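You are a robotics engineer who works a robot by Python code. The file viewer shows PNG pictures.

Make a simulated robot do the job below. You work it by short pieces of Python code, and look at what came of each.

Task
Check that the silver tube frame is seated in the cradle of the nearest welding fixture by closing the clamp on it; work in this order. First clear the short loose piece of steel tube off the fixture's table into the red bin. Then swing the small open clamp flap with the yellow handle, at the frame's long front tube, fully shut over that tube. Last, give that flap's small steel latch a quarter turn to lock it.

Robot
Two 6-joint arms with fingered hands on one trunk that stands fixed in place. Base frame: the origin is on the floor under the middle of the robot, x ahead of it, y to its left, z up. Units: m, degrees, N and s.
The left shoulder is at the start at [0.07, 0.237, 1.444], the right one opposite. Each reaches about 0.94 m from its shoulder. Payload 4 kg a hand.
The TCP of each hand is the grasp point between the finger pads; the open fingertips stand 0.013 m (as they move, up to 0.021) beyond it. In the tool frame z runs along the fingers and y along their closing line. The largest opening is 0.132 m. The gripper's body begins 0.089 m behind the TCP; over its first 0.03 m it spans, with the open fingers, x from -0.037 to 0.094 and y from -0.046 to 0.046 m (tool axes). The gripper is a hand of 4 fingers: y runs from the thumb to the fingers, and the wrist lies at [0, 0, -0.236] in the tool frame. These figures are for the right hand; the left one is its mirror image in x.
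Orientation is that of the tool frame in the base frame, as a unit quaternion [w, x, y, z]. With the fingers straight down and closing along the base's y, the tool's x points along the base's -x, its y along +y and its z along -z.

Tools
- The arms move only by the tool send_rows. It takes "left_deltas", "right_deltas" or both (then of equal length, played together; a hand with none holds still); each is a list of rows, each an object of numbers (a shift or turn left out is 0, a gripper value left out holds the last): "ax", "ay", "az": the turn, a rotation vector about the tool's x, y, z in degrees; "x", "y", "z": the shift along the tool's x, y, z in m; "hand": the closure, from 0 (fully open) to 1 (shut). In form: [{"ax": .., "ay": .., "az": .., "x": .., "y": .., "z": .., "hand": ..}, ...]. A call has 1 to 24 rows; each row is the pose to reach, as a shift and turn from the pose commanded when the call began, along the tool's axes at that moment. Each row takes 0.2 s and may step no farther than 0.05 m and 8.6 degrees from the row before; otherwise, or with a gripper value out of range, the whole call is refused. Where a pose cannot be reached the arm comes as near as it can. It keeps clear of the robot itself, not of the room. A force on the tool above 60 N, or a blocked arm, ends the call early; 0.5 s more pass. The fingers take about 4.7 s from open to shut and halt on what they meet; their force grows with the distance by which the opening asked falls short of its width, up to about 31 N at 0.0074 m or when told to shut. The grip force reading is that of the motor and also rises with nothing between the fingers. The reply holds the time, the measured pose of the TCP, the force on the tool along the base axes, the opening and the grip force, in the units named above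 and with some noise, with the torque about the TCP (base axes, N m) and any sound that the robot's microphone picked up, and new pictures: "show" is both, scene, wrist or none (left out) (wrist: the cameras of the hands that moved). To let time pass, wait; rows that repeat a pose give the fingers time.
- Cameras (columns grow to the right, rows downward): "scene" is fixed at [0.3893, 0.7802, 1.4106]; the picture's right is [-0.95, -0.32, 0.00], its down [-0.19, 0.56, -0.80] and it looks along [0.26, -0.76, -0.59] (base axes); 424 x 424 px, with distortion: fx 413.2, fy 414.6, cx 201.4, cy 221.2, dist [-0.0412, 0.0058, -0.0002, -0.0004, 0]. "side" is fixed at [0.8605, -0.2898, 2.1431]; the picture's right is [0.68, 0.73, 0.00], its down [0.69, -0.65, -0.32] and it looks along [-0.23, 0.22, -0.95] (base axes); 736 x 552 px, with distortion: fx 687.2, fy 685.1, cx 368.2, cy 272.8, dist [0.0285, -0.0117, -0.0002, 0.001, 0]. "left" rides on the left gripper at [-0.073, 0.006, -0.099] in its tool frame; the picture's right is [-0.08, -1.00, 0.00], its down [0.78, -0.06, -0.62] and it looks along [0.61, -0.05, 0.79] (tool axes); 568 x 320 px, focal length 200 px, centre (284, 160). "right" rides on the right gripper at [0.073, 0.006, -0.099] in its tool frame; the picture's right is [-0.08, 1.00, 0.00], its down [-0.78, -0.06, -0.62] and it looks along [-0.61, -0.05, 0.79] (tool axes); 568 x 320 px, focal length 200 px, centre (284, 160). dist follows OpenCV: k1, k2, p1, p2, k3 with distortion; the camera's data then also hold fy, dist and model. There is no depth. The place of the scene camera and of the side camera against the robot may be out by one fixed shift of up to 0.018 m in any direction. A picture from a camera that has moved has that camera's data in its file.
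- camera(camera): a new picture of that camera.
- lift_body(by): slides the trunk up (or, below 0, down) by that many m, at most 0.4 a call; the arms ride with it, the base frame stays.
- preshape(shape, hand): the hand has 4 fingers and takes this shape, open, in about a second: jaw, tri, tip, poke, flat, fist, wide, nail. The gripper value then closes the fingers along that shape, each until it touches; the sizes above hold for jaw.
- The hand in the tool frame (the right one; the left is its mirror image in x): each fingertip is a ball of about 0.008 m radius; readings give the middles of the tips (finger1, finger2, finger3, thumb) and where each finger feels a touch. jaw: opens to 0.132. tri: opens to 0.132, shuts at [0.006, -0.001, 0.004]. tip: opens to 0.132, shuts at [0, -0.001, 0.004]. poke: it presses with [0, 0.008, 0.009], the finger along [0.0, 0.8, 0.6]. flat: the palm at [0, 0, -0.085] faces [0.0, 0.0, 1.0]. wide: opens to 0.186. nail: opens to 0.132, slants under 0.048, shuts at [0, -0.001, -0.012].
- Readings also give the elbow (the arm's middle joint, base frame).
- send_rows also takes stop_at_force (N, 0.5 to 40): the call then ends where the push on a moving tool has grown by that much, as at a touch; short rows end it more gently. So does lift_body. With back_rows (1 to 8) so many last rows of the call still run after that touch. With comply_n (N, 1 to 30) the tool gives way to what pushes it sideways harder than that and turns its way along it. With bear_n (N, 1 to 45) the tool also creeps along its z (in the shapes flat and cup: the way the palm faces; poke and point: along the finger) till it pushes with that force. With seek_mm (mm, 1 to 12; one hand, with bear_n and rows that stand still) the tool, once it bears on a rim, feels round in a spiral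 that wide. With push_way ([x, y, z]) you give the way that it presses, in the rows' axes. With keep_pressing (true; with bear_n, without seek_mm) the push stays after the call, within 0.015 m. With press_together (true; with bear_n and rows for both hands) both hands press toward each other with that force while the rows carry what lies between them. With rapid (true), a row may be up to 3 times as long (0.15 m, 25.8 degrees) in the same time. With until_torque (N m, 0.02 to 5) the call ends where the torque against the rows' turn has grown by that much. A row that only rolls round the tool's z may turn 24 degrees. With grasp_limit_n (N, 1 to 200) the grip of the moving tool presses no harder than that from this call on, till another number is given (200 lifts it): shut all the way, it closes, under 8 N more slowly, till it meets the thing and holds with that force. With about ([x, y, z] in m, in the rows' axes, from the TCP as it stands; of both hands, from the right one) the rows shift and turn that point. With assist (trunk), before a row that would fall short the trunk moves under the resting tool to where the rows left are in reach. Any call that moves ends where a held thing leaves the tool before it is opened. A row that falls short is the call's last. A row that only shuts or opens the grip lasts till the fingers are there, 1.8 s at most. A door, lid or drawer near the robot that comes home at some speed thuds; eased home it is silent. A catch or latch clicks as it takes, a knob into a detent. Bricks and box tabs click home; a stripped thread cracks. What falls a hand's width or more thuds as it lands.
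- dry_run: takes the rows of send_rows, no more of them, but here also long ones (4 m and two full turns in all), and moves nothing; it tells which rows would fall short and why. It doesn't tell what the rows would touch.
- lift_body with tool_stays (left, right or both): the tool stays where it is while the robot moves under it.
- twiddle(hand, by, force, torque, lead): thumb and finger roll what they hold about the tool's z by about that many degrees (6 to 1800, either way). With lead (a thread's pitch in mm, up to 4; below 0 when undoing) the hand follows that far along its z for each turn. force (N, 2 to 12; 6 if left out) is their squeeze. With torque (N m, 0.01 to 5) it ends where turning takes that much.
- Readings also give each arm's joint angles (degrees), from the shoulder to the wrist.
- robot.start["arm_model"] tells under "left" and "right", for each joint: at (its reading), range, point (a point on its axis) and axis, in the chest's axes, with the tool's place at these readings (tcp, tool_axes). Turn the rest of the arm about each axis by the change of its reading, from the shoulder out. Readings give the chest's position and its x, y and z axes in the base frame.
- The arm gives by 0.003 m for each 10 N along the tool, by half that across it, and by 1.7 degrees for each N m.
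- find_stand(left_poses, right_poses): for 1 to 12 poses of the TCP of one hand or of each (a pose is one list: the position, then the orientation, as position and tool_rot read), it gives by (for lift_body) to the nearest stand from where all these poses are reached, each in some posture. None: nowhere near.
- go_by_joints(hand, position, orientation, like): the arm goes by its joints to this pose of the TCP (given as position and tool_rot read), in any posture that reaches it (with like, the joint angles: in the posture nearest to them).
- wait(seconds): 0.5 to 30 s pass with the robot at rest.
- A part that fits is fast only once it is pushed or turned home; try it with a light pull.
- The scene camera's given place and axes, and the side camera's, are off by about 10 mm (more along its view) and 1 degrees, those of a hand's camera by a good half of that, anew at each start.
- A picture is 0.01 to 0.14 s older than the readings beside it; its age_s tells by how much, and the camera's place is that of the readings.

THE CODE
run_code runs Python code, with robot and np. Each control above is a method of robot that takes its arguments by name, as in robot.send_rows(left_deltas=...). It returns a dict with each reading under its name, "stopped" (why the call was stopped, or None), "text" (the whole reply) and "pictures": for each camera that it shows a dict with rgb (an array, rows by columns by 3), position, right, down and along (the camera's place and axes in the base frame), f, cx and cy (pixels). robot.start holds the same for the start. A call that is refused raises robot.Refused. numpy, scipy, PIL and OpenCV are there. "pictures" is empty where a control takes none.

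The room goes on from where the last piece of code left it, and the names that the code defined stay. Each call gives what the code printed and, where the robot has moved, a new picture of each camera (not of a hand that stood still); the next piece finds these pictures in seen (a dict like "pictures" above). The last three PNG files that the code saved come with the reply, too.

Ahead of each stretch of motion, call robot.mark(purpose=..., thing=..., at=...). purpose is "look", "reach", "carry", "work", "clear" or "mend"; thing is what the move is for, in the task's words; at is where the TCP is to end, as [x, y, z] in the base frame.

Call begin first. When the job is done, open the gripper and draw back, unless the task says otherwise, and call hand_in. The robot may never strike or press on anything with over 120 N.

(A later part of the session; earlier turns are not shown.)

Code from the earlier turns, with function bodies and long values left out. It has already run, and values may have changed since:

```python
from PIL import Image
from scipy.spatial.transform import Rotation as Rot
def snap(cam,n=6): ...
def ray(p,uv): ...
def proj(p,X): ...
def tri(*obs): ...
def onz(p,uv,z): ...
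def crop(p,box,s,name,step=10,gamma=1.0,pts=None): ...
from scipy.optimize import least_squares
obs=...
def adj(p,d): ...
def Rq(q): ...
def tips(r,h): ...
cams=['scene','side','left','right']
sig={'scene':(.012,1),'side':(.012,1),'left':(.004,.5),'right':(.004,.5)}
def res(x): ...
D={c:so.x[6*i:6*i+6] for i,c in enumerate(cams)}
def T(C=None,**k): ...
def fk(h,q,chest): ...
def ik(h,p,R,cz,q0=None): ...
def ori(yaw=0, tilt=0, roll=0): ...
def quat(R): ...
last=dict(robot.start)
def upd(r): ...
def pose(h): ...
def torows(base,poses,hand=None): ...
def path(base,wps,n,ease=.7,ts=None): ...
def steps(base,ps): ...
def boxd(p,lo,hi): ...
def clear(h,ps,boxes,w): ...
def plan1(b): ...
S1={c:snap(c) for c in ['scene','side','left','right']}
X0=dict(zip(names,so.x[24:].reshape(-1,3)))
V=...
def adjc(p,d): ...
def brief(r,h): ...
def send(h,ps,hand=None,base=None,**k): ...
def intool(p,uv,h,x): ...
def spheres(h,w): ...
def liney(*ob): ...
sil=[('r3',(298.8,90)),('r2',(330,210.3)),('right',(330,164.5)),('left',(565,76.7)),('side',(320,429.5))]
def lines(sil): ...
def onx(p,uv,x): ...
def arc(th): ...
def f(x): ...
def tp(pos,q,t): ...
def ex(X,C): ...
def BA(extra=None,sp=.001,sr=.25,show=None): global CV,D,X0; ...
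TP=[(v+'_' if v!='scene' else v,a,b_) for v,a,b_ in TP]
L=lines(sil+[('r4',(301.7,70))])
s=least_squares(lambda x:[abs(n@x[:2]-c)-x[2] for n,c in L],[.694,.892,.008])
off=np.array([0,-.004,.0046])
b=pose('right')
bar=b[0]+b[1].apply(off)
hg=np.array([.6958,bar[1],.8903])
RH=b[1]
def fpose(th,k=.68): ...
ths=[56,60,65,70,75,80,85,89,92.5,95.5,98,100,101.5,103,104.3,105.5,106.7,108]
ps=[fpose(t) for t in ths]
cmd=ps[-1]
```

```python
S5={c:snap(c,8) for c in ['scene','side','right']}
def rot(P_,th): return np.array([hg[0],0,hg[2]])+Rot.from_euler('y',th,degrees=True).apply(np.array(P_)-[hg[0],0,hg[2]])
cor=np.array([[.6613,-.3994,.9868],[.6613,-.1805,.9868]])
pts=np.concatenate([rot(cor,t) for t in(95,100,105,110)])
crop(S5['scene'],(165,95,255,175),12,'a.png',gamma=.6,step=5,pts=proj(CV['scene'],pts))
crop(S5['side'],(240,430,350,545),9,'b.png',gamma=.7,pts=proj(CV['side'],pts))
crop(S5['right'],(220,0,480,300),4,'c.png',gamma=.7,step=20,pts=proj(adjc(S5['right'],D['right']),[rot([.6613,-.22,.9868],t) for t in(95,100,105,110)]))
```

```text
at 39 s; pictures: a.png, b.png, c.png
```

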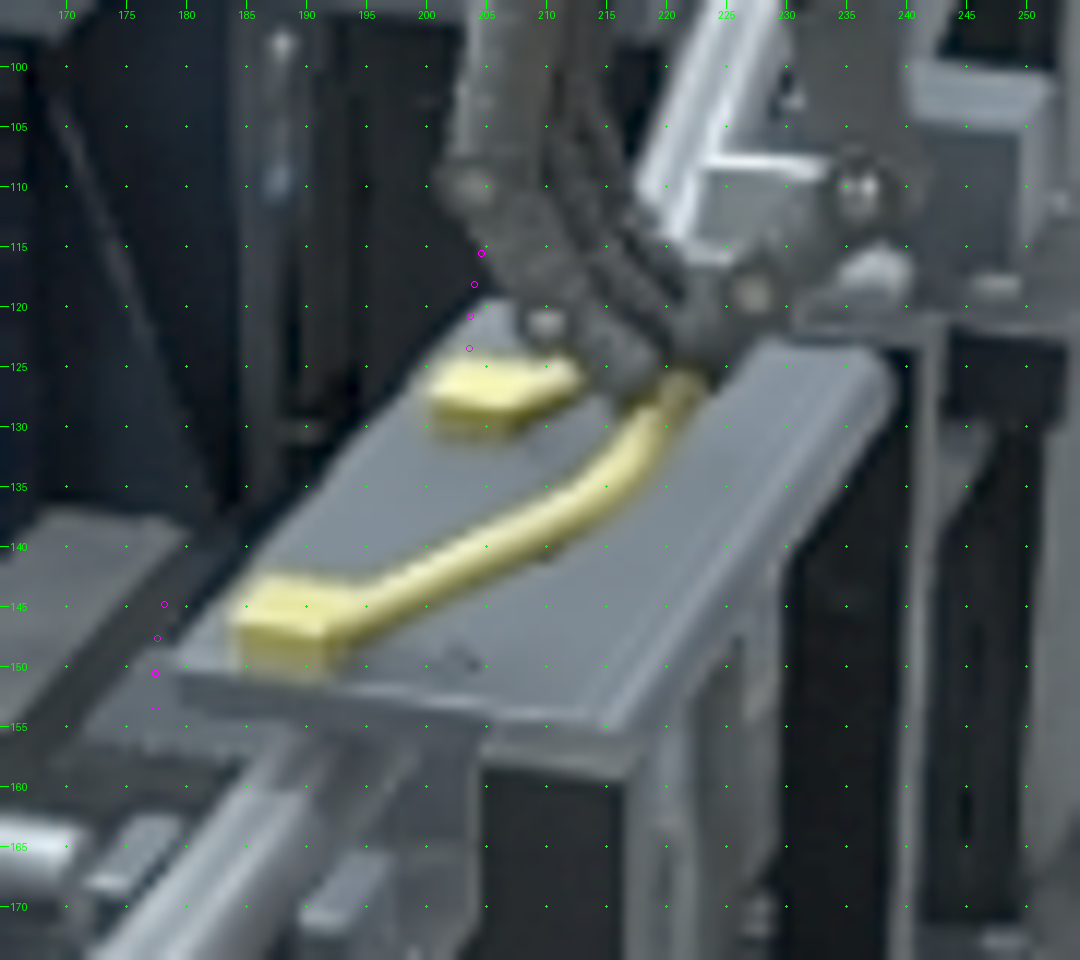

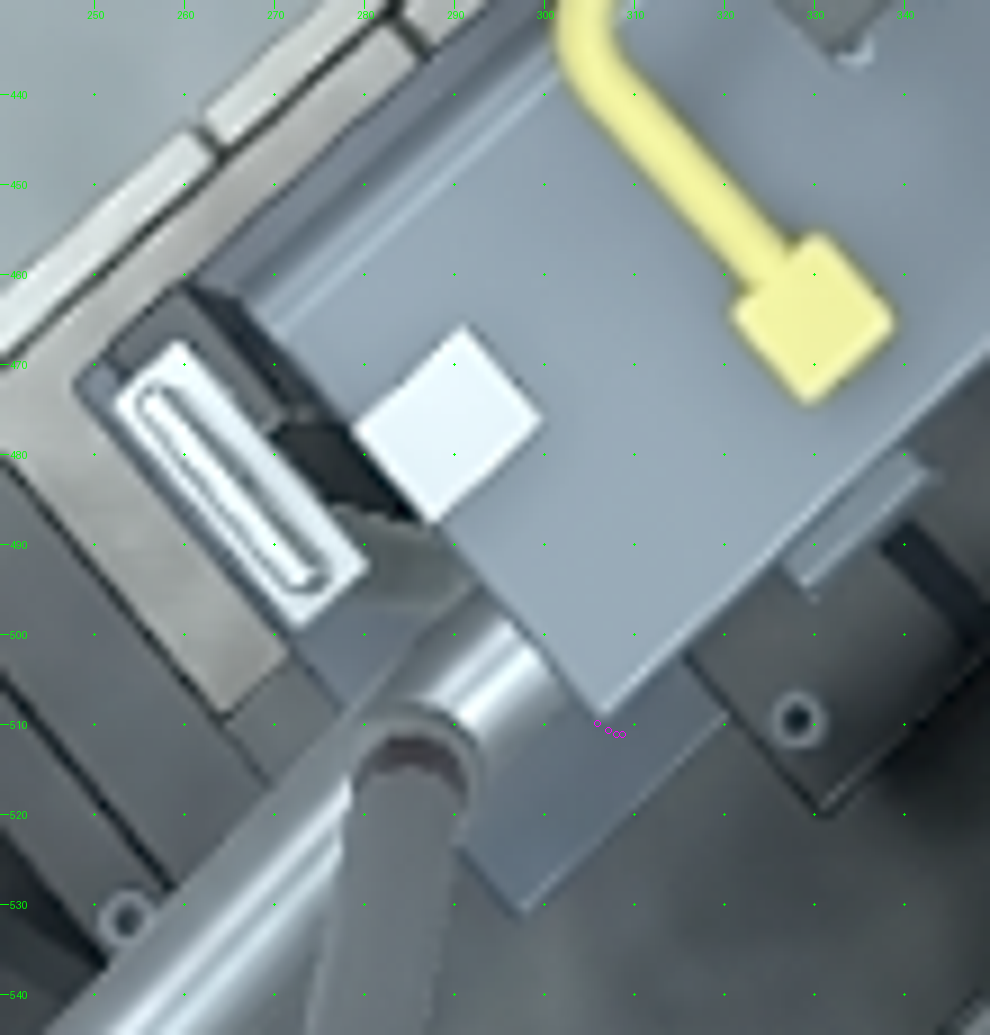

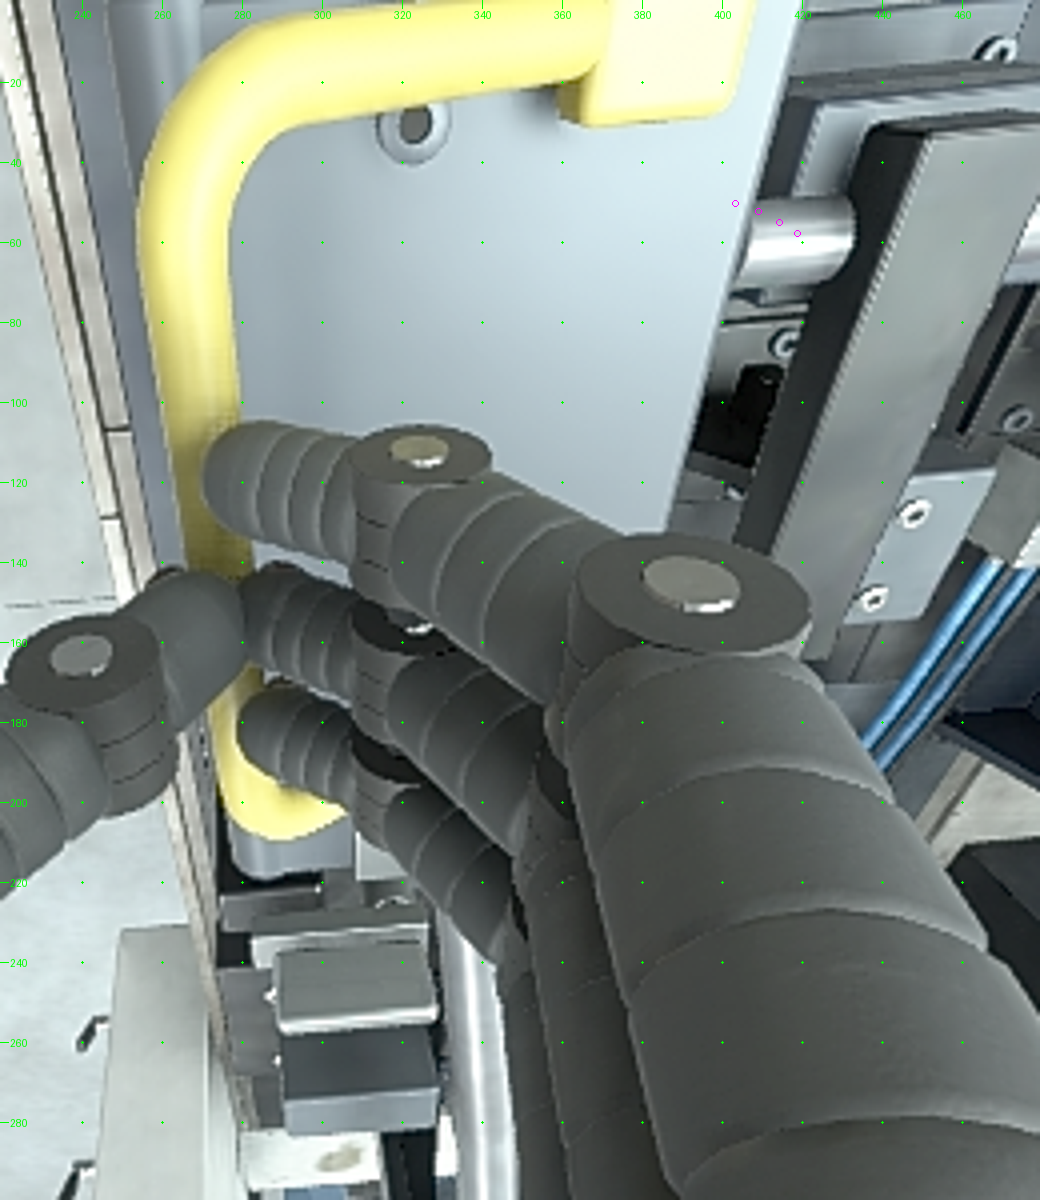

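```python
C5=dict(CV);C5['r5']=adjc(S5['right'],D['right'])
ks=['lfl','lrl','finF','finR','rfl']
crop(S5['right'],(265,195,350,285),13,'a.png',gamma=.55,step=5,pts=proj(C5['r5'],[X0[k] for k in ks]))
crop(S5['side'],(240,455,305,510),17,'b.png',gamma=.5,step=5)
print('flap far right',T(C5,side=(306.5,509),scene=(204.5,119.3)))
print('pad corners',[onz(CV['side'],uv,.910) for uv in[(278.7,477),(291,465.5),(299.7,476),(287.5,487.7)]])
print('flap far left',onx(CV['scene'],(179,150.3),.796),'near left',onx(CV['scene'],(213,154.3),.699))
print('strut',T(CV,side=(285,513),right=(272,198),scene=(213,124)),T(CV,right=(256,283),scene=(202.5,76.5)))
crop(S5['scene'],(160,0,290,130),8,'c.png',gamma=.6)
```

```text
flap far right (array([ 0.7944, -0.3984,  0.9049]), [0.0006, 0.0006])
pad corners [array([ 0.7224, -0.3991,  0.91  ]), array([ 0.7223, -0.3711,  0.91  ]), array([ 0.7458, -0.3715,  0.91  ]), array([ 0.746 , -0.3994,  0.91  ])]
flap far left [ 0.796  -0.1868  0.8969] near left [ 0.699  -0.1913  0.898 ]
strut (array([ 0.7749, -0.4368,  0.8759]), [0.0052, 0.0054, 0.0043]) (array([ 0.8253, -0.4701,  1.0116]), [0.0027, 0.0027])
at 39 s; pictures: a.png, b.png, c.png
```

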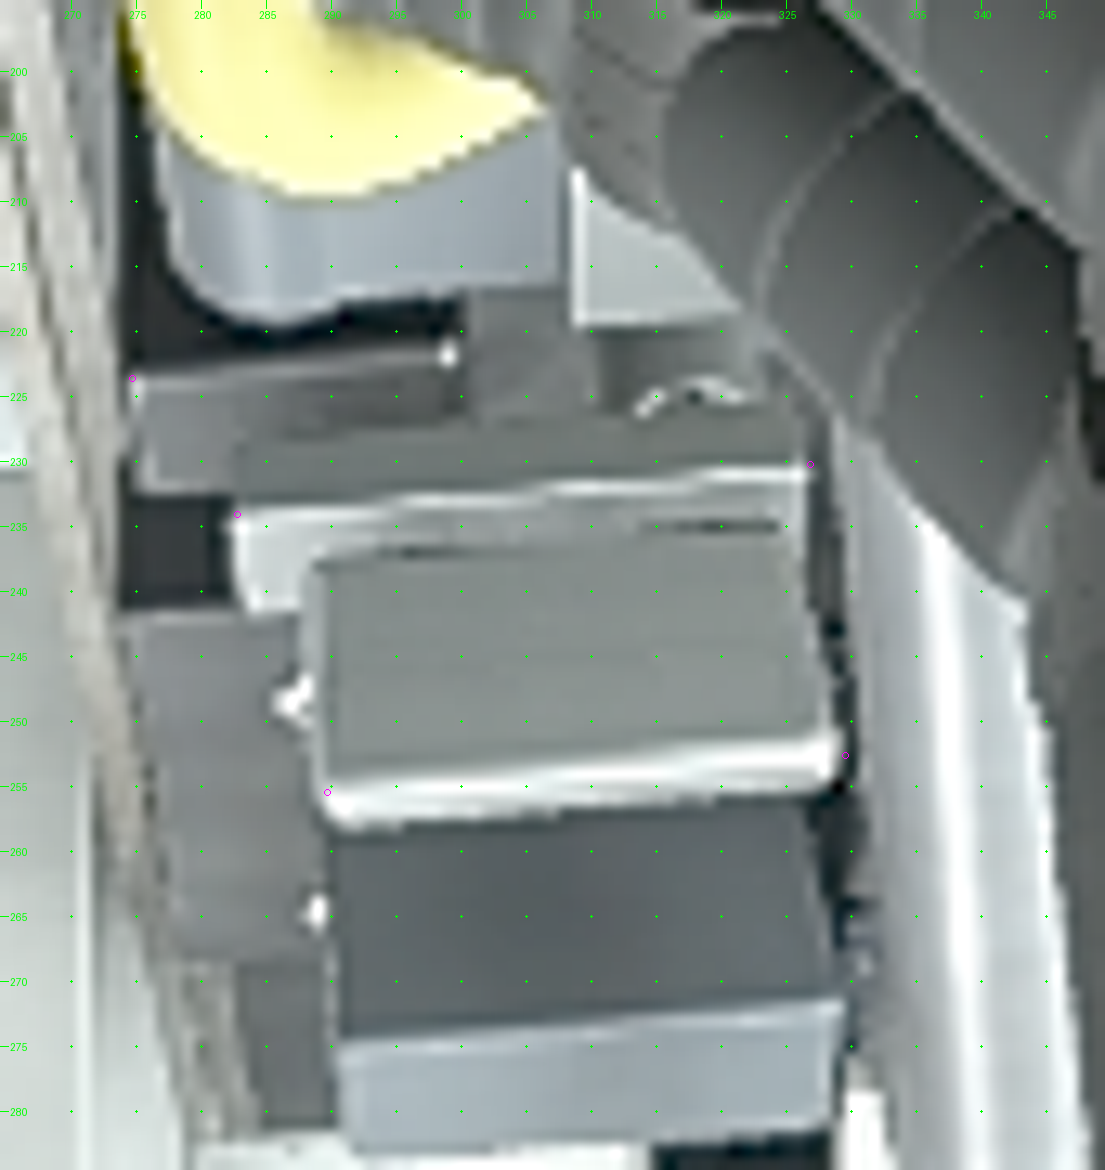

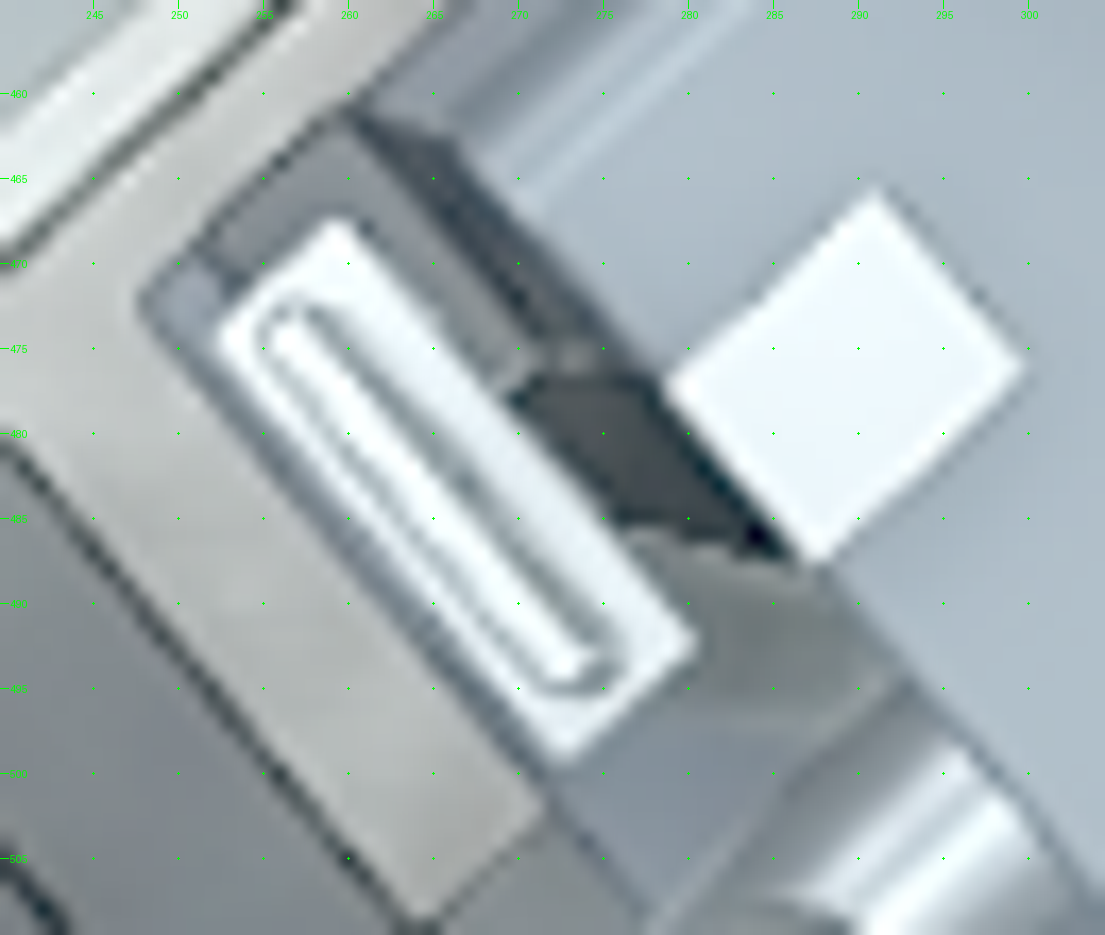

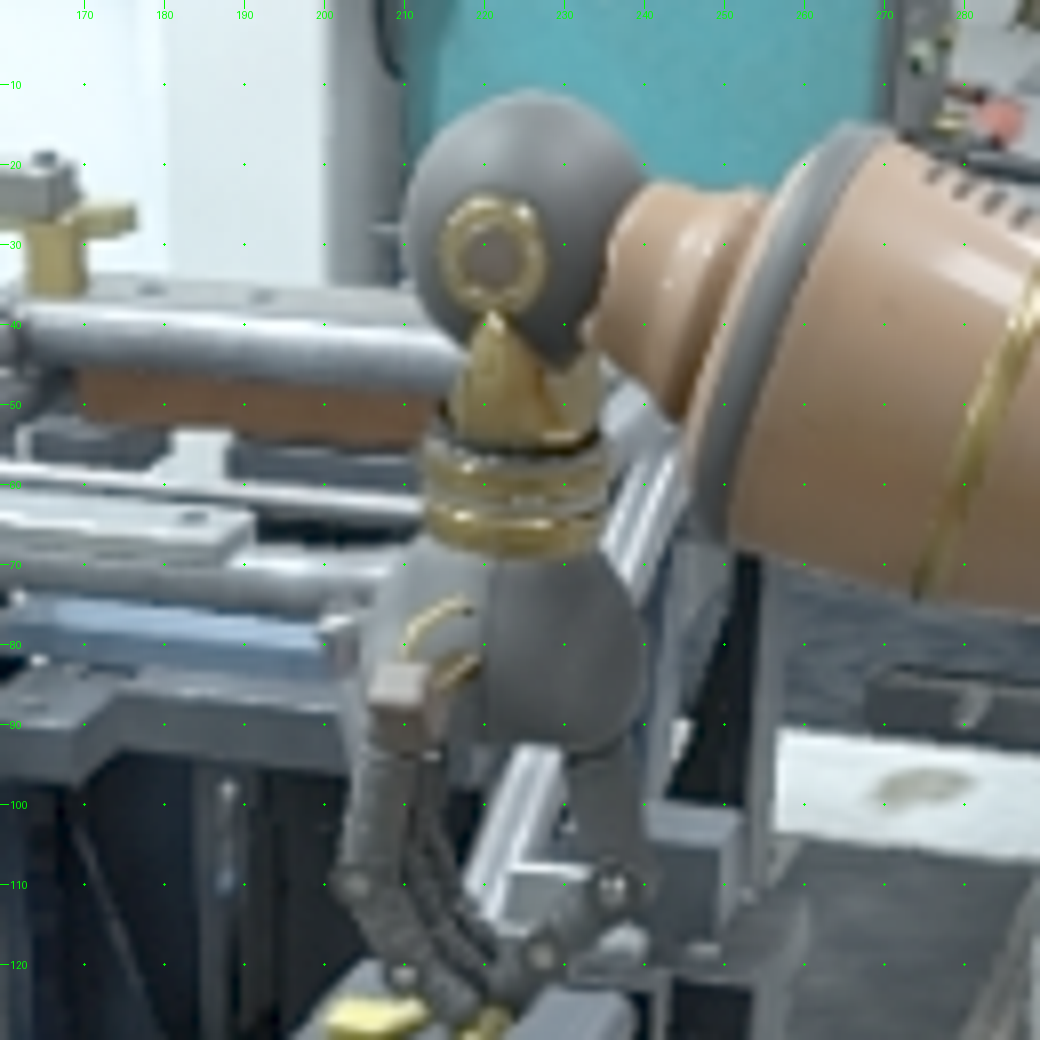

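```python
piv=np.array([.7345,-.4208,.935]);RL=ori(0,3,3);print(RL.apply([0,0,-.236]).round(3))
gl=np.array([.716,-.4198,.935])
def lpose(a):
    Rz=Rot.from_euler('z',-a,degrees=True);return piv+Rz.apply(gl-piv),Rz*RL
q=[55,15,0,35,8,-90,-100]
for a in(0,30,60,90,95):
    q,e,el=ik('right',*lpose(a),1.354,q);print(a,q,e)
    assert e<.05 and q[3]>18
b=pose('right')
ps=path(b,[((.698,-.262,.984),ori(-86,2.5)),((.705,-.345,.99),ori(-43,3,1.5)),((.7145,-.4205,.966),RL)],15,ts=np.array([0,.16,.58,1]));print(steps(b,ps))
robot.mark(purpose='reach',thing="the flap's small steel latch",at=[.716,-.42,.935])
r=upd(robot.send_rows(right_deltas=[dict(hand=.84)]));brief(r,'right')
b=pose('right')
ps=path(b,[((.698,-.262,.984),ori(-84,2.5)),((.705,-.345,.99),ori(-42,3,1.5)),((.7145,-.4205,.966),RL)],16,ts=np.array([0,.14,.57,1]));print(steps(b,ps))
r=send('right',ps,hand=.8)
```

```text
[-0.012 -0.012  0.235]
0 [  56.9   17.2    0.    33.3   13.   -89.2 -104.2] 0.0
30 [ 54.7  16.    0.   37.8  11.2 -89.7 -72.5] 0.0
60 [ 56.   14.5   0.   35.8   7.8 -88.4 -41.6] 0.0
90 [ 61.3  13.1   0.   26.    3.9 -84.4 -11.5] 0.0
95 [ 62.9  12.9   0.   22.9   3.2 -83.1  -6.5] 0.0
(np.float64(0.0198), np.float64(8.46))
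stopped: None
time_s: 41.1
right_position: [0.7013, -0.2553, 0.9631]
right_tool_rot: [0.009, 0.708, 0.706, 0.011]
right_contact_force: [0.8, -0.2, -0.4]
right_mean force: [-0.9, -0.12, 1.46]
right_torque: [-0.01, -0.01, -0.03]
right_grip_width: 0.0216
right_grip_force: 0.0
right_shape: jaw
right_fingertips: [[0.0225, 0.019, 0.0044], [0.0003, 0.0194, 0.005], [-0.0233, 0.0198, 0.0051], [-0.0001, -0.0213, 0.0045]]
right_joint angles: [47.8, 1.9, 0.0, 58.0, 1.5, -104.2, -0.9]
right joints allow a turn about the tool's z of: [170.0, -170.0]
chest position: [0.0012, 0.0004, 1.3537]
(np.float64(0.018), np.float64(7.57))
stopped: None
time_s: 45.2
right_position: [0.7128, -0.4204, 0.957]
right_tool_rot: [0.022, 0.004, 0.999, 0.027]
right_contact_force: [0.1, 0.1, -0.2]
right_torque: [-0.04, -0.02, -0.01]
right_grip_width: 0.0247
right_grip_force: 0.1
right_shape: jaw
right_fingertips: [[0.022, 0.021, 0.0051], [-0.0004, 0.0211, 0.0065], [-0.0226, 0.0207, 0.0043], [0.0007, -0.0236, 0.0037]]
right_joint angles: [56.1, 17.8, 0.0, 38.7, 13.5, -94.2, -103.0]
right joints allow a turn about the tool's z of: [270.0, -70.0]
chest position: [0.0013, 0.0003, 1.3537]
at 45 s; pictures: scene, right, side
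```

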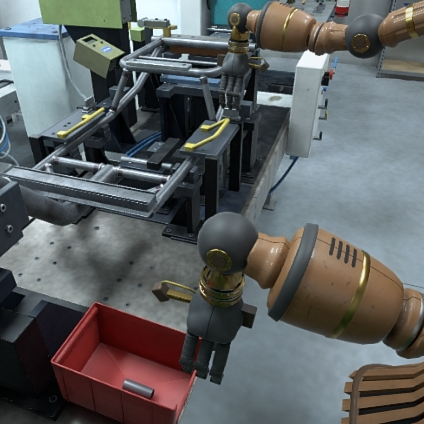

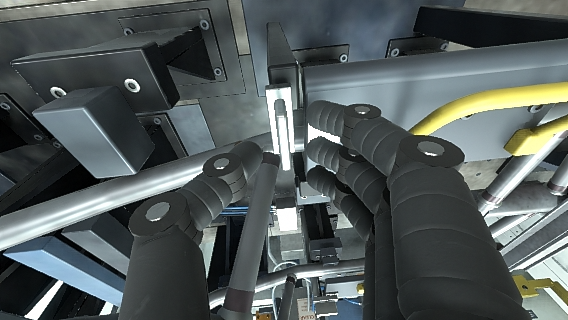

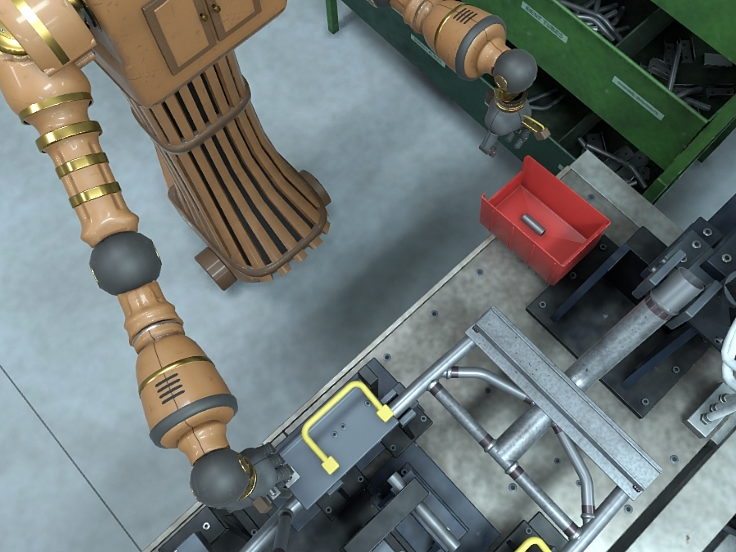

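```python
R6=snap('right',8);p=adjc(R6,D['right'])
ks=['lfr','lfl','lrl','finF','finR','rfr','rfl','s5','s4'];print(dict(zip(ks,proj(p,[X0[k] for k in ks]).round(1).tolist())))
crop(R6,(235,45,355,215),7,'a.png',gamma=.8,pts=proj(p,[X0[k] for k in ks]+list(tips(last,'right'))))
S6=snap('scene',8);crop(S6,(165,80,265,170),11,'b.png',gamma=.6,step=5,pts=proj(CV['scene'],tips(last,'right')))
```

```text
{'lfr': [263.3, 86.9], 'lfl': [289.3, 83.9], 'lrl': [293.1, 150.1], 'finF': [280.2, 110.8], 'finR': [285.1, 169.5], 'rfr': [267.2, 63.8], 'rfl': [294.7, 62.3], 's5': [342.3, 57.2], 's4': [393.6, 52.0]}
at 45 s; pictures: a.png, b.png
```

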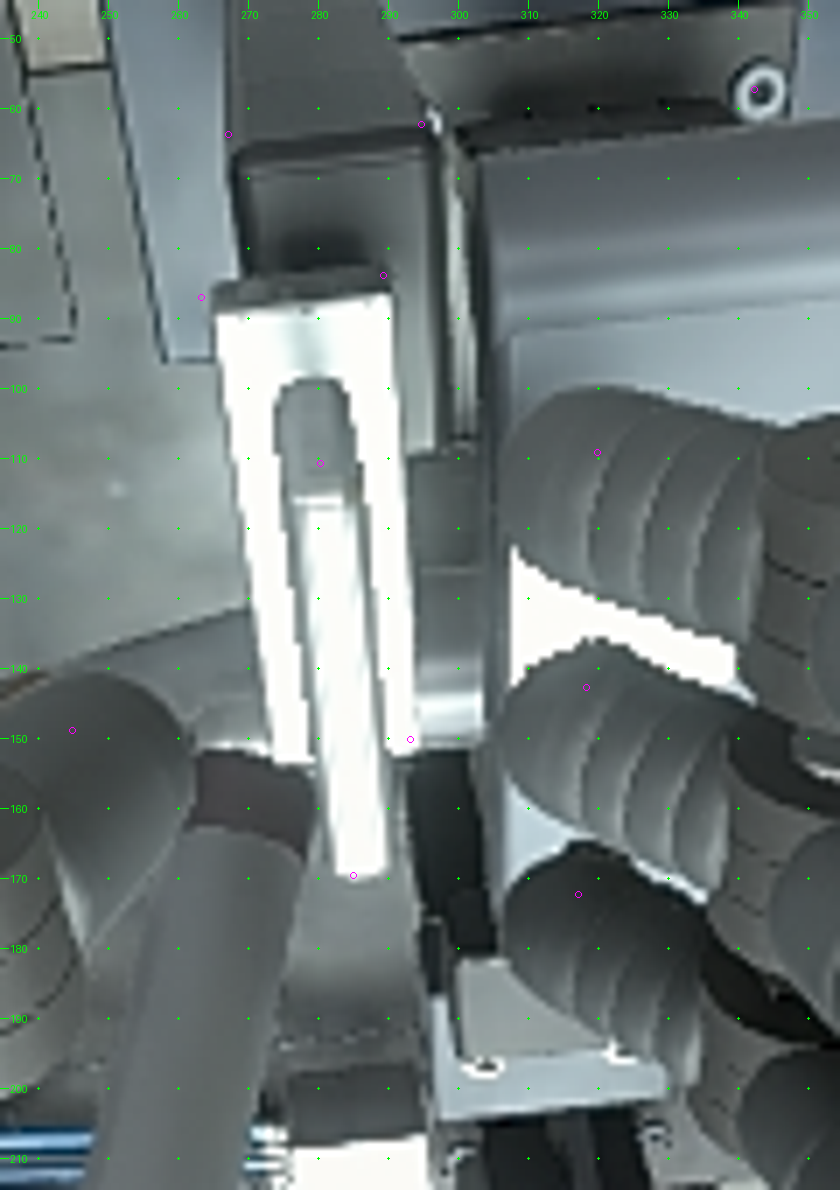

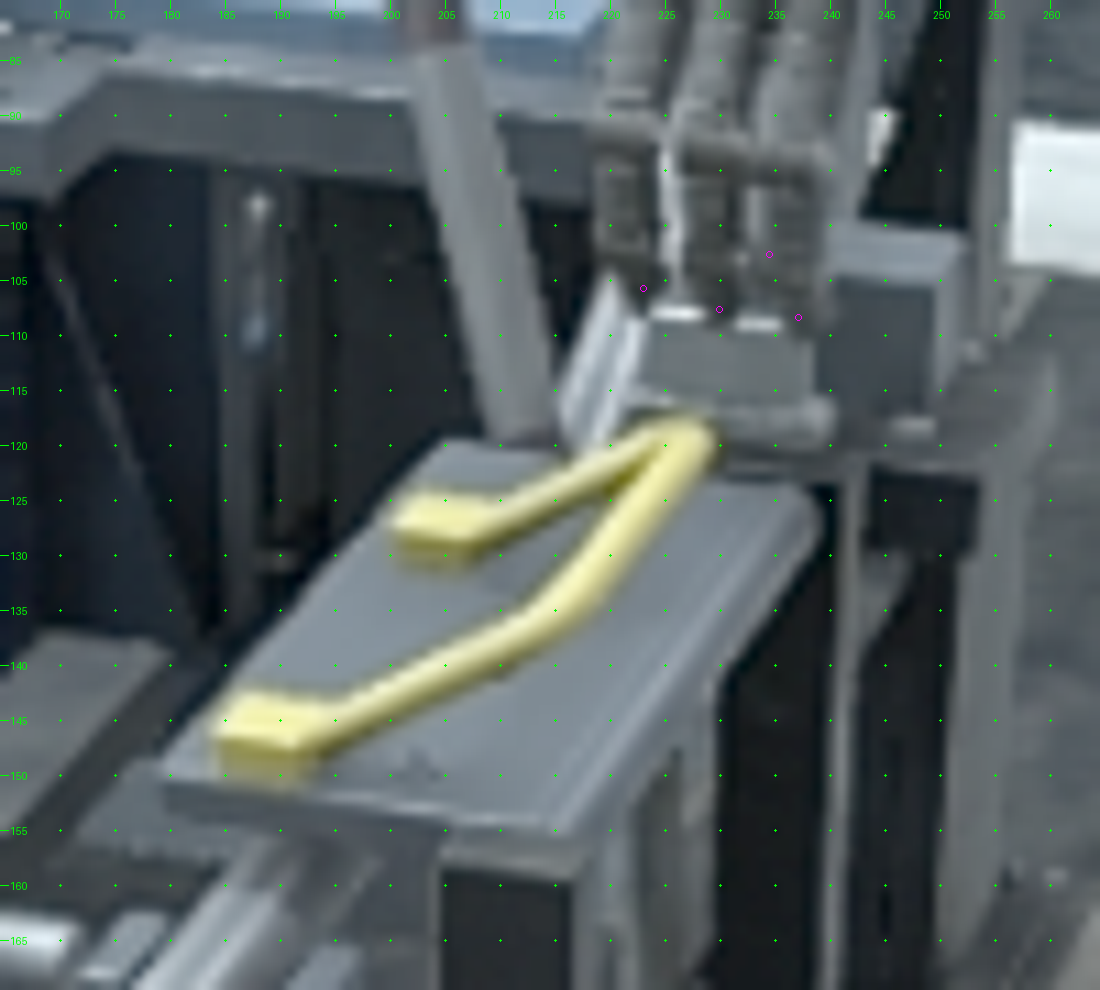

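```python
gl=np.array([.7155,-.4198,.9345])
b=pose('right')
r=send('right',path(b,[(gl,RL)],6,ease=1),hand=.85,stop_at_force=5)
assert not r['stopped']
r=upd(robot.send_rows(right_deltas=[dict(hand=1.0)],grasp_limit_n=20));brief(r,'right')
```

```text
stopped: None
time_s: 46.7
right_position: [0.7165, -0.42, 0.9366]
right_tool_rot: [0.026, 0.0, 0.999, 0.025]
right_contact_force: [-1.0, -0.3, 0.1]
right_torque: [0.01, 0.06, 0.02]
right_grip_width: 0.0207
right_grip_force: 0.0
right_shape: jaw
right_fingertips: [[0.0234, 0.0179, 0.0049], [-0.0009, 0.0176, 0.005], [-0.0233, 0.018, 0.0047], [0.0004, -0.0188, 0.003]]
right_joint angles: [56.4, 17.3, 0.0, 34.7, 12.9, -90.0, -104.0]
right joints allow a turn about the tool's z of: [270.0, -60.0]
chest position: [0.0013, 0.0003, 1.3537]
stopped: None
time_s: 48.1
right_position: [0.7163, -0.4198, 0.9377]
right_tool_rot: [0.027, 0.0, 0.999, 0.024]
right_contact_force: [1.8, 0.4, -0.1]
right_mean force: [0.41, 0.68, 0.16]
right_torque: [0.04, -0.02, 0.02]
right_grip_width: 0.0059
right_grip_force: 20.3
right_shape: jaw
right_fingertips: [[0.0231, 0.0088, 0.0049], [0.0005, 0.0095, 0.0046], [-0.0222, 0.0093, 0.0043], [-0.0002, -0.0109, 0.0034]]
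right_touch: [[0.0219, 0.0029, 0.0039], [0.0002, 0.0033, 0.0039], [-0.0225, 0.0033, 0.0053], [0.0005, -0.0054, 0.0026]]
right_joint angles: [56.1, 17.3, 0.0, 35.1, 13.0, -90.1, -104.0]
right joints allow a turn about the tool's z of: [270.0, -60.0]
chest position: [0.0016, 0.0006, 1.3537]
at 48 s; pictures: scene, right, side
```

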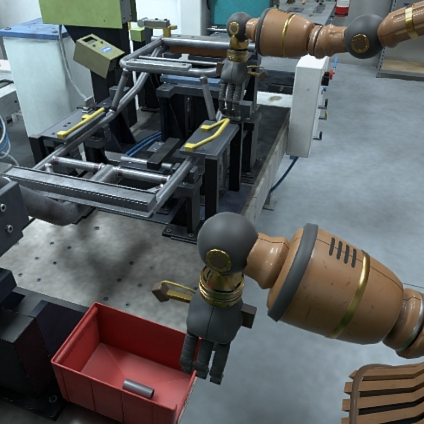

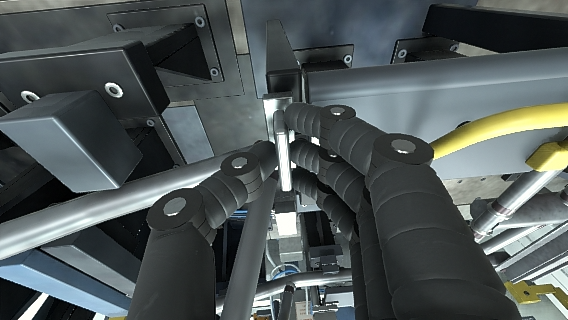

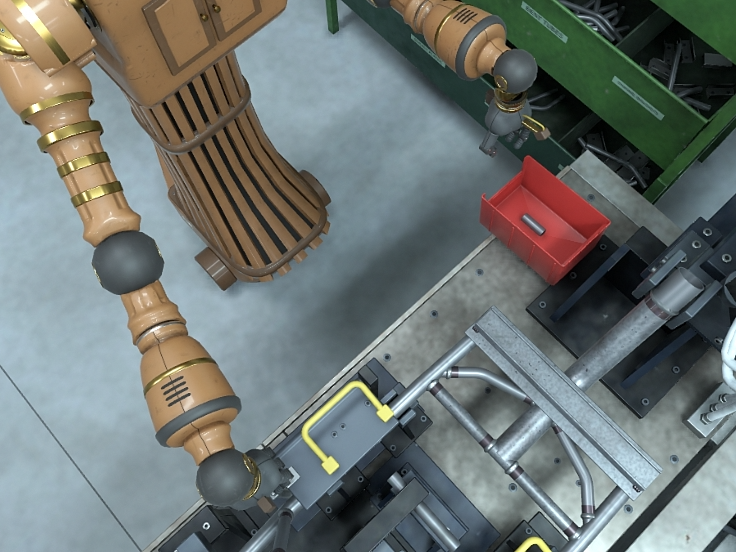

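```python
b=pose('right');gl=b[0].copy();RL=b[1];piv=np.array([.7337,-.4208,gl[2]])
angs=[2,6,11,17,23,29,35,41,47,53,59,65,71,77,82,86,88.5,90.5]
ps=[(lpose(a)[0]-[0,0,.001*min(1,a/30)],lpose(a)[1]) for a in angs]
robot.mark(purpose='work',thing="the flap's small steel latch",at=[float(v) for v in ps[-1][0].round(3)])
r=send('right',ps,base=b,stop_at_force=15,until_torque=.6);cmd=ps[-1];print(cmd[0].round(4),np.degrees((pose('right')[1]*RL.inv()).as_rotvec()))
```

```text
stopped: None
time_s: 52.1
right_position: [0.734, -0.402, 0.9351]
right_tool_rot: [0.035, 0.708, 0.705, 0.0]
right_contact_force: [-3.4, 2.0, 1.8]
right_torque: [-0.01, -0.03, 0.16]
right_grip_width: 0.0057
right_grip_force: 20.1
right_shape: jaw
right_fingertips: [[0.0235, 0.0068, 0.0039], [0.0005, 0.0095, 0.0046], [-0.0229, 0.0103, 0.005], [-0.0002, -0.0109, 0.0034]]
right_touch: [[0.0223, 0.001, 0.0038], [0.0007, 0.0033, 0.0043], [-0.0225, 0.0052, 0.0047], [0.0005, -0.0048, 0.0034]]
right_joint angles: [60.7, 13.2, 0.0, 27.3, 4.1, -85.4, -11.2]
right joints allow a turn about the tool's z of: [180.0, -160.0]
chest position: [-0.001, 0.0008, 1.3542]
[ 0.7349 -0.4034  0.9367] [  0.27982703   0.13532619 -90.2342781 ]
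at 52 s; pictures: scene, right, side
```

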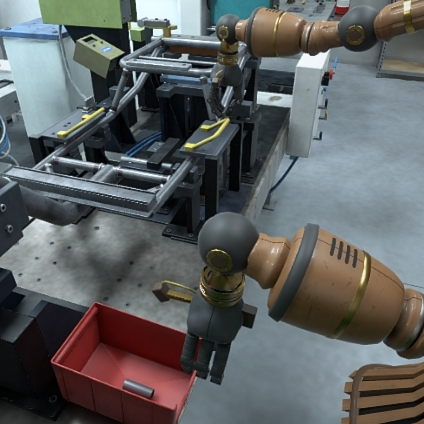

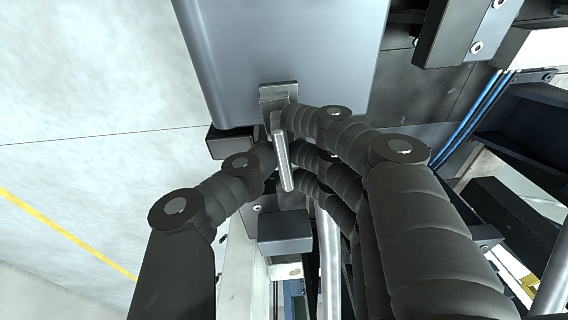

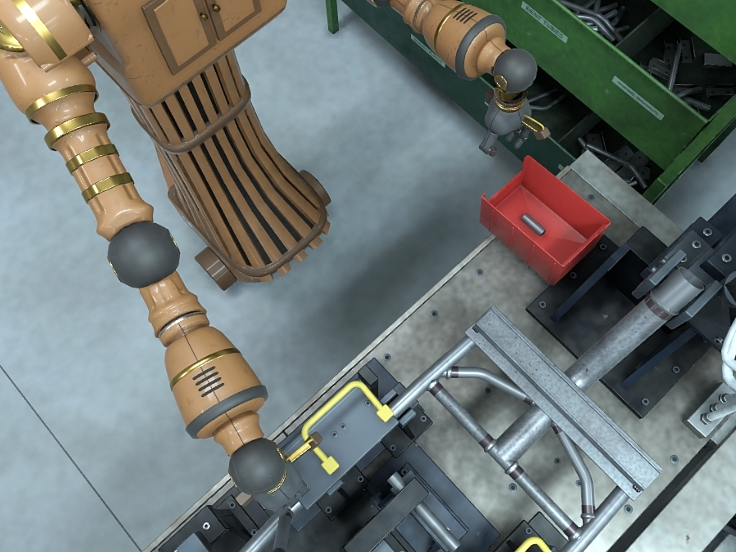

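```python
R7=snap('right',8);p=adjc(R7,D['right'])
crop(R7,(235,65,335,205),8,'a.png',gamma=.8,step=5)
```

```text
at 52 s; pictures: a.png
```

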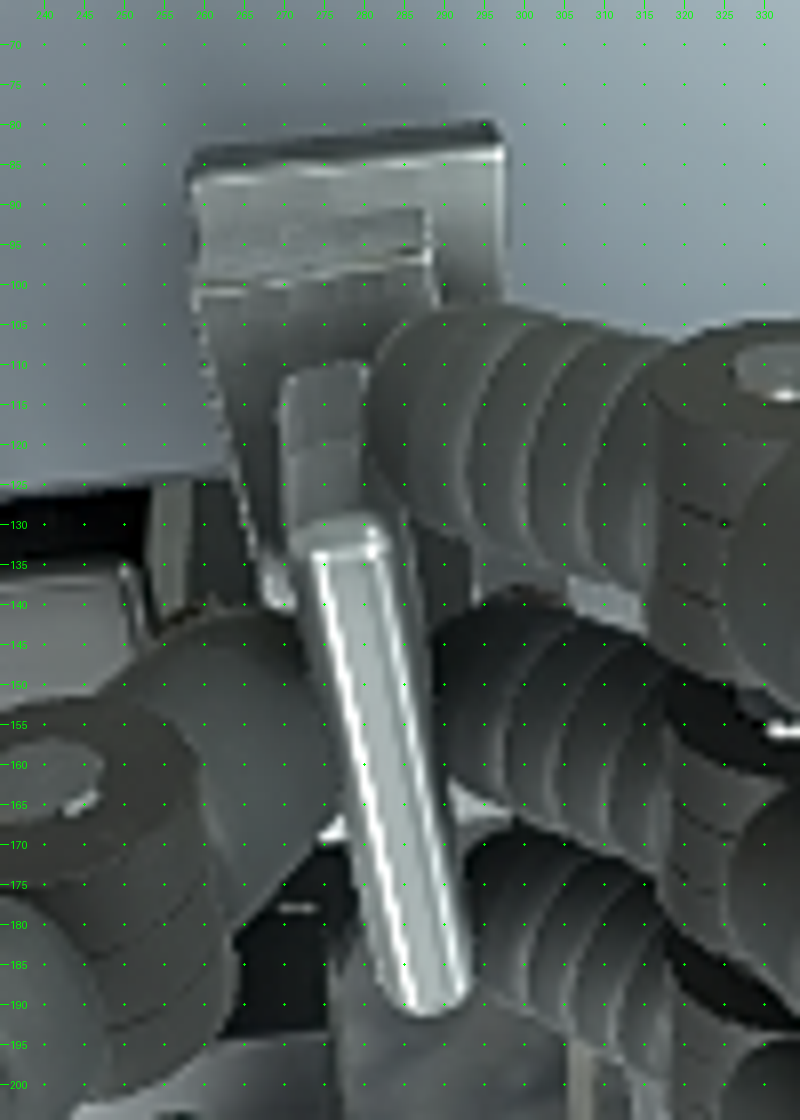

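```python
def ang(p,a,b_,z): 
    d=onz(p,a,z)-onz(p,b_,z);return round(float(np.degrees(np.arctan2(d[1],d[0]))),1),onz(p,a,z),onz(p,b_,z)
print('fin now',ang(p,(277.7,133),(287.8,187.5),.9413))
print('fin before',ang(adjc(R6,D['right']),(280.2,116),(285.2,168),.9413))
print('pad edge',ang(p,(297.3,83.3),(258.5,87),.91))
print('flap far edge',ang(p,(391,1),(366,113),.902))
```

```text
fin now (93.1, array([ 0.7325, -0.3826,  0.9413]), array([ 0.7348, -0.4244,  0.9413]))
fin before (179.7, array([ 0.6984, -0.4204,  0.9413]), array([ 0.7412, -0.4206,  0.9413]))
pad edge (-0.3, array([ 0.7464, -0.3701,  0.91  ]), array([ 0.7237, -0.37  ,  0.91  ]))
flap far edge (89.3, array([ 0.7959, -0.3368,  0.902 ]), array([ 0.7951, -0.3988,  0.902 ]))
at 52 s; pictures: none, as the robot has not moved
```

```python
ps=[(lpose(a)[0]-[0,0,.001],lpose(a)[1]) for a in [92,93.5,94.7,95.7]]
r=send('right',ps,base=cmd,stop_at_force=10,until_torque=.2);cmd=ps[-1];print(np.degrees((pose('right')[1]*RL.inv()).as_rotvec()))
R8=snap('right',8);p=adjc(R8,D['right'])
crop(R8,(235,65,335,205),8,'a.png',gamma=.8,step=5)
```

```text
stopped: None
time_s: 53.3
right_position: [0.7347, -0.4031, 0.9362]
right_tool_rot: [0.035, 0.74, 0.671, -0.001]
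right_contact_force: [-5.2, 2.4, 1.5]
right_torque: [-0.02, -0.01, 0.21]
right_grip_width: 0.0054
right_grip_force: 19.5
right_shape: jaw
right_fingertips: [[0.0228, 0.0074, 0.0052], [0.0004, 0.0088, 0.004], [-0.0235, 0.0116, 0.0054], [-0.0002, -0.0109, 0.0034]]
right_touch: [[0.0216, 0.0011, 0.0035], [-0.0013, 0.0026, 0.0042], [-0.0241, 0.0051, 0.0051], [0.0017, -0.0057, 0.0029]]
right_joint angles: [61.3, 13.0, 0.0, 26.3, 3.8, -85.1, -6.0]
right joints allow a turn about the tool's z of: [170.0, -160.0]
chest position: [-0.0005, 0.0003, 1.3542]
[  0.37156478   0.11778487 -95.58746072]
at 53 s; pictures: scene, right, side, a.png
```

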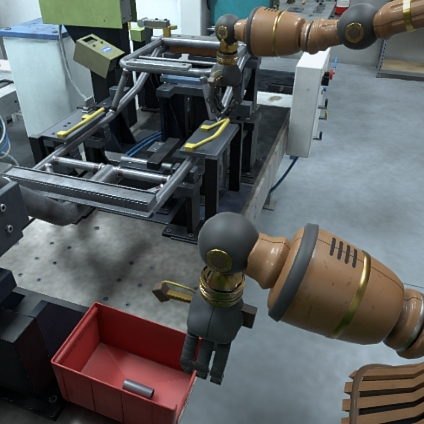

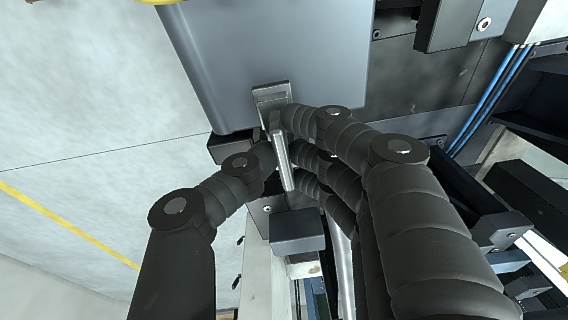

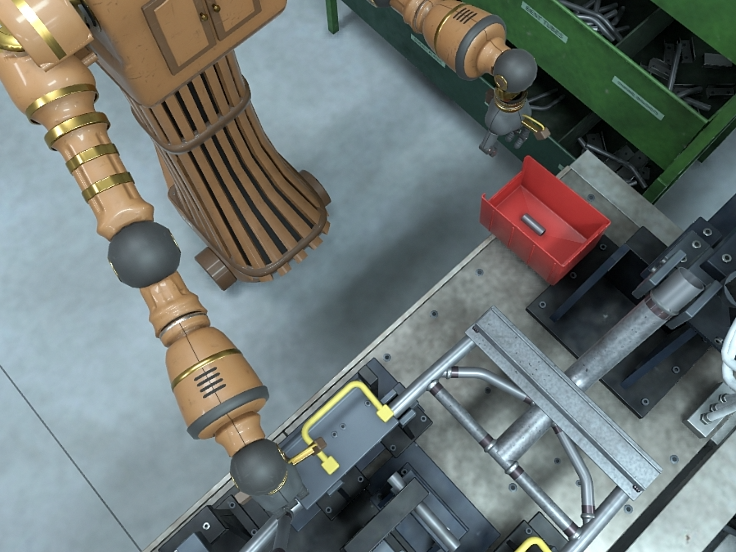

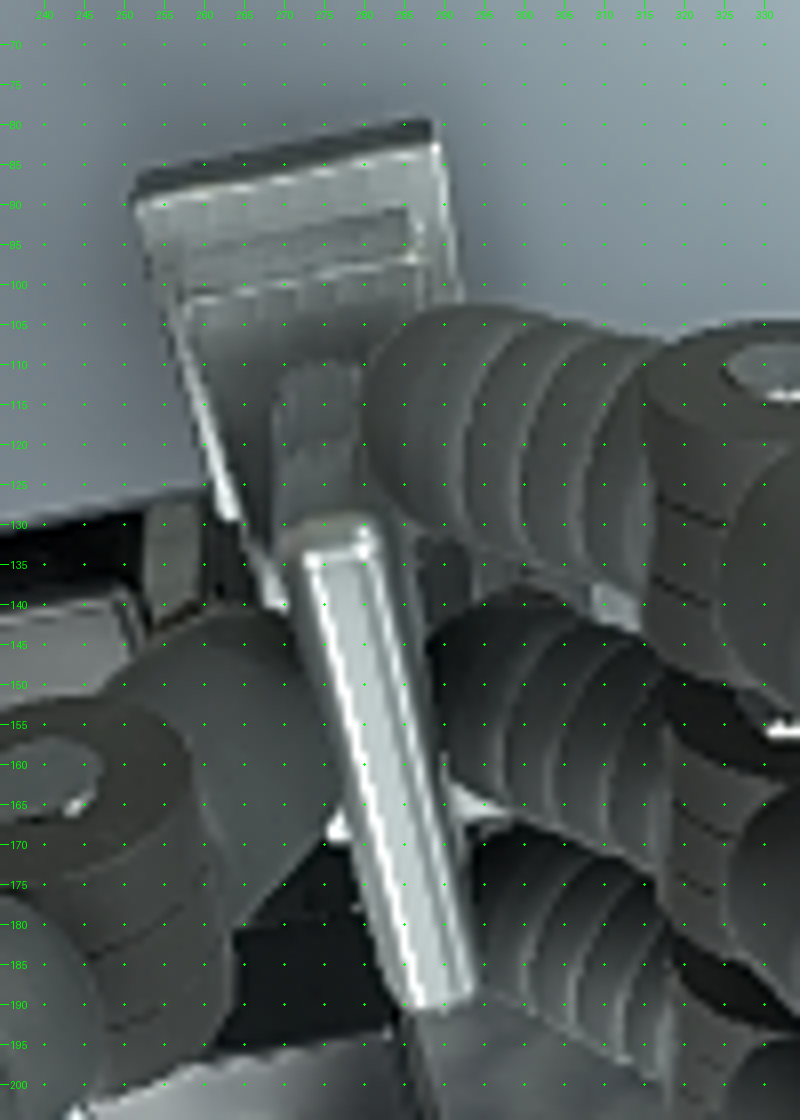

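```python
print('fin now',ang(p,(276.8,133.5),(288.5,187.5),.9413))
robot.mark(purpose='clear',thing="the flap's small steel latch",at=[.56,-.40,1.02])
r=upd(robot.send_rows(right_deltas=[dict(hand=.8)]));brief(r,'right')
assert r['right_grip_width']>.02
b=pose('right')
ps=path(b,[((.732,-.402,.975),b[1]),((.67,-.40,1.012),ori(-93,10)),((.55,-.40,1.02),ori(-90,25))],13,ease=.9)
r=send('right',ps,hand=[.8]*4+[.45]*9)
S9={c:snap(c,8) for c in ['scene','side']}
crop(S9['side'],(230,345,430,545),5.5,'a.png',gamma=.75)
crop(S9['scene'],(165,90,265,185),11,'b.png',gamma=.6,step=5)
Image.fromarray(np.hstack([S1['side']['rgb'][130:,380:],S9['side']['rgb'][130:,380:],np.clip(3*np.abs(S9['side']['rgb'][130:,380:].astype(int)-S1['side']['rgb'][130:,380:]),0,255).astype(np.uint8)])).save('c.png')
```

```text
fin now (89.3, array([ 0.734 , -0.3826,  0.9413]), array([ 0.7335, -0.4245,  0.9413]))
stopped: None
time_s: 55.2
right_position: [0.735, -0.4029, 0.9359]
right_tool_rot: [0.035, 0.739, 0.673, -0.001]
right_contact_force: [-0.1, 0.3, -0.1]
right_mean force: [-0.61, -0.25, 0.67]
right_torque: [0.01, -0.03, 0.0]
right_grip_width: 0.0274
right_grip_force: 0.1
right_shape: jaw
right_fingertips: [[0.0232, 0.0205, 0.0051], [-0.0004, 0.0211, 0.0049], [-0.0234, 0.0208, 0.0055], [0.0, -0.0233, 0.0033]]
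right_joint angles: [61.2, 13.0, 0.0, 26.6, 3.7, -85.2, -6.2]
right joints allow a turn about the tool's z of: [170.0, -160.0]
chest position: [0.0011, 0.0002, 1.3538]
stopped: None
time_s: 58.3
right_position: [0.5512, -0.3976, 1.0196]
right_tool_rot: [0.154, 0.692, 0.689, 0.151]
right_contact_force: [-0.1, 0.0, -0.2]
right_torque: [-0.01, -0.01, 0.0]
right_grip_width: 0.0714
right_grip_force: 0.1
right_shape: jaw
right_fingertips: [[0.0232, 0.0437, 0.0044], [0.0001, 0.0443, 0.0048], [-0.0222, 0.0434, 0.0053], [0.0, -0.0455, 0.0024]]
right_joint angles: [10.0, 41.1, 0.0, 114.7, 39.3, -94.3, 16.4]
right joints allow a turn about the tool's z of: [150.0, -180.0]
chest position: [0.0012, 0.0002, 1.3538]
at 58 s; pictures: scene, right, side, a.png, b.png, c.png
```

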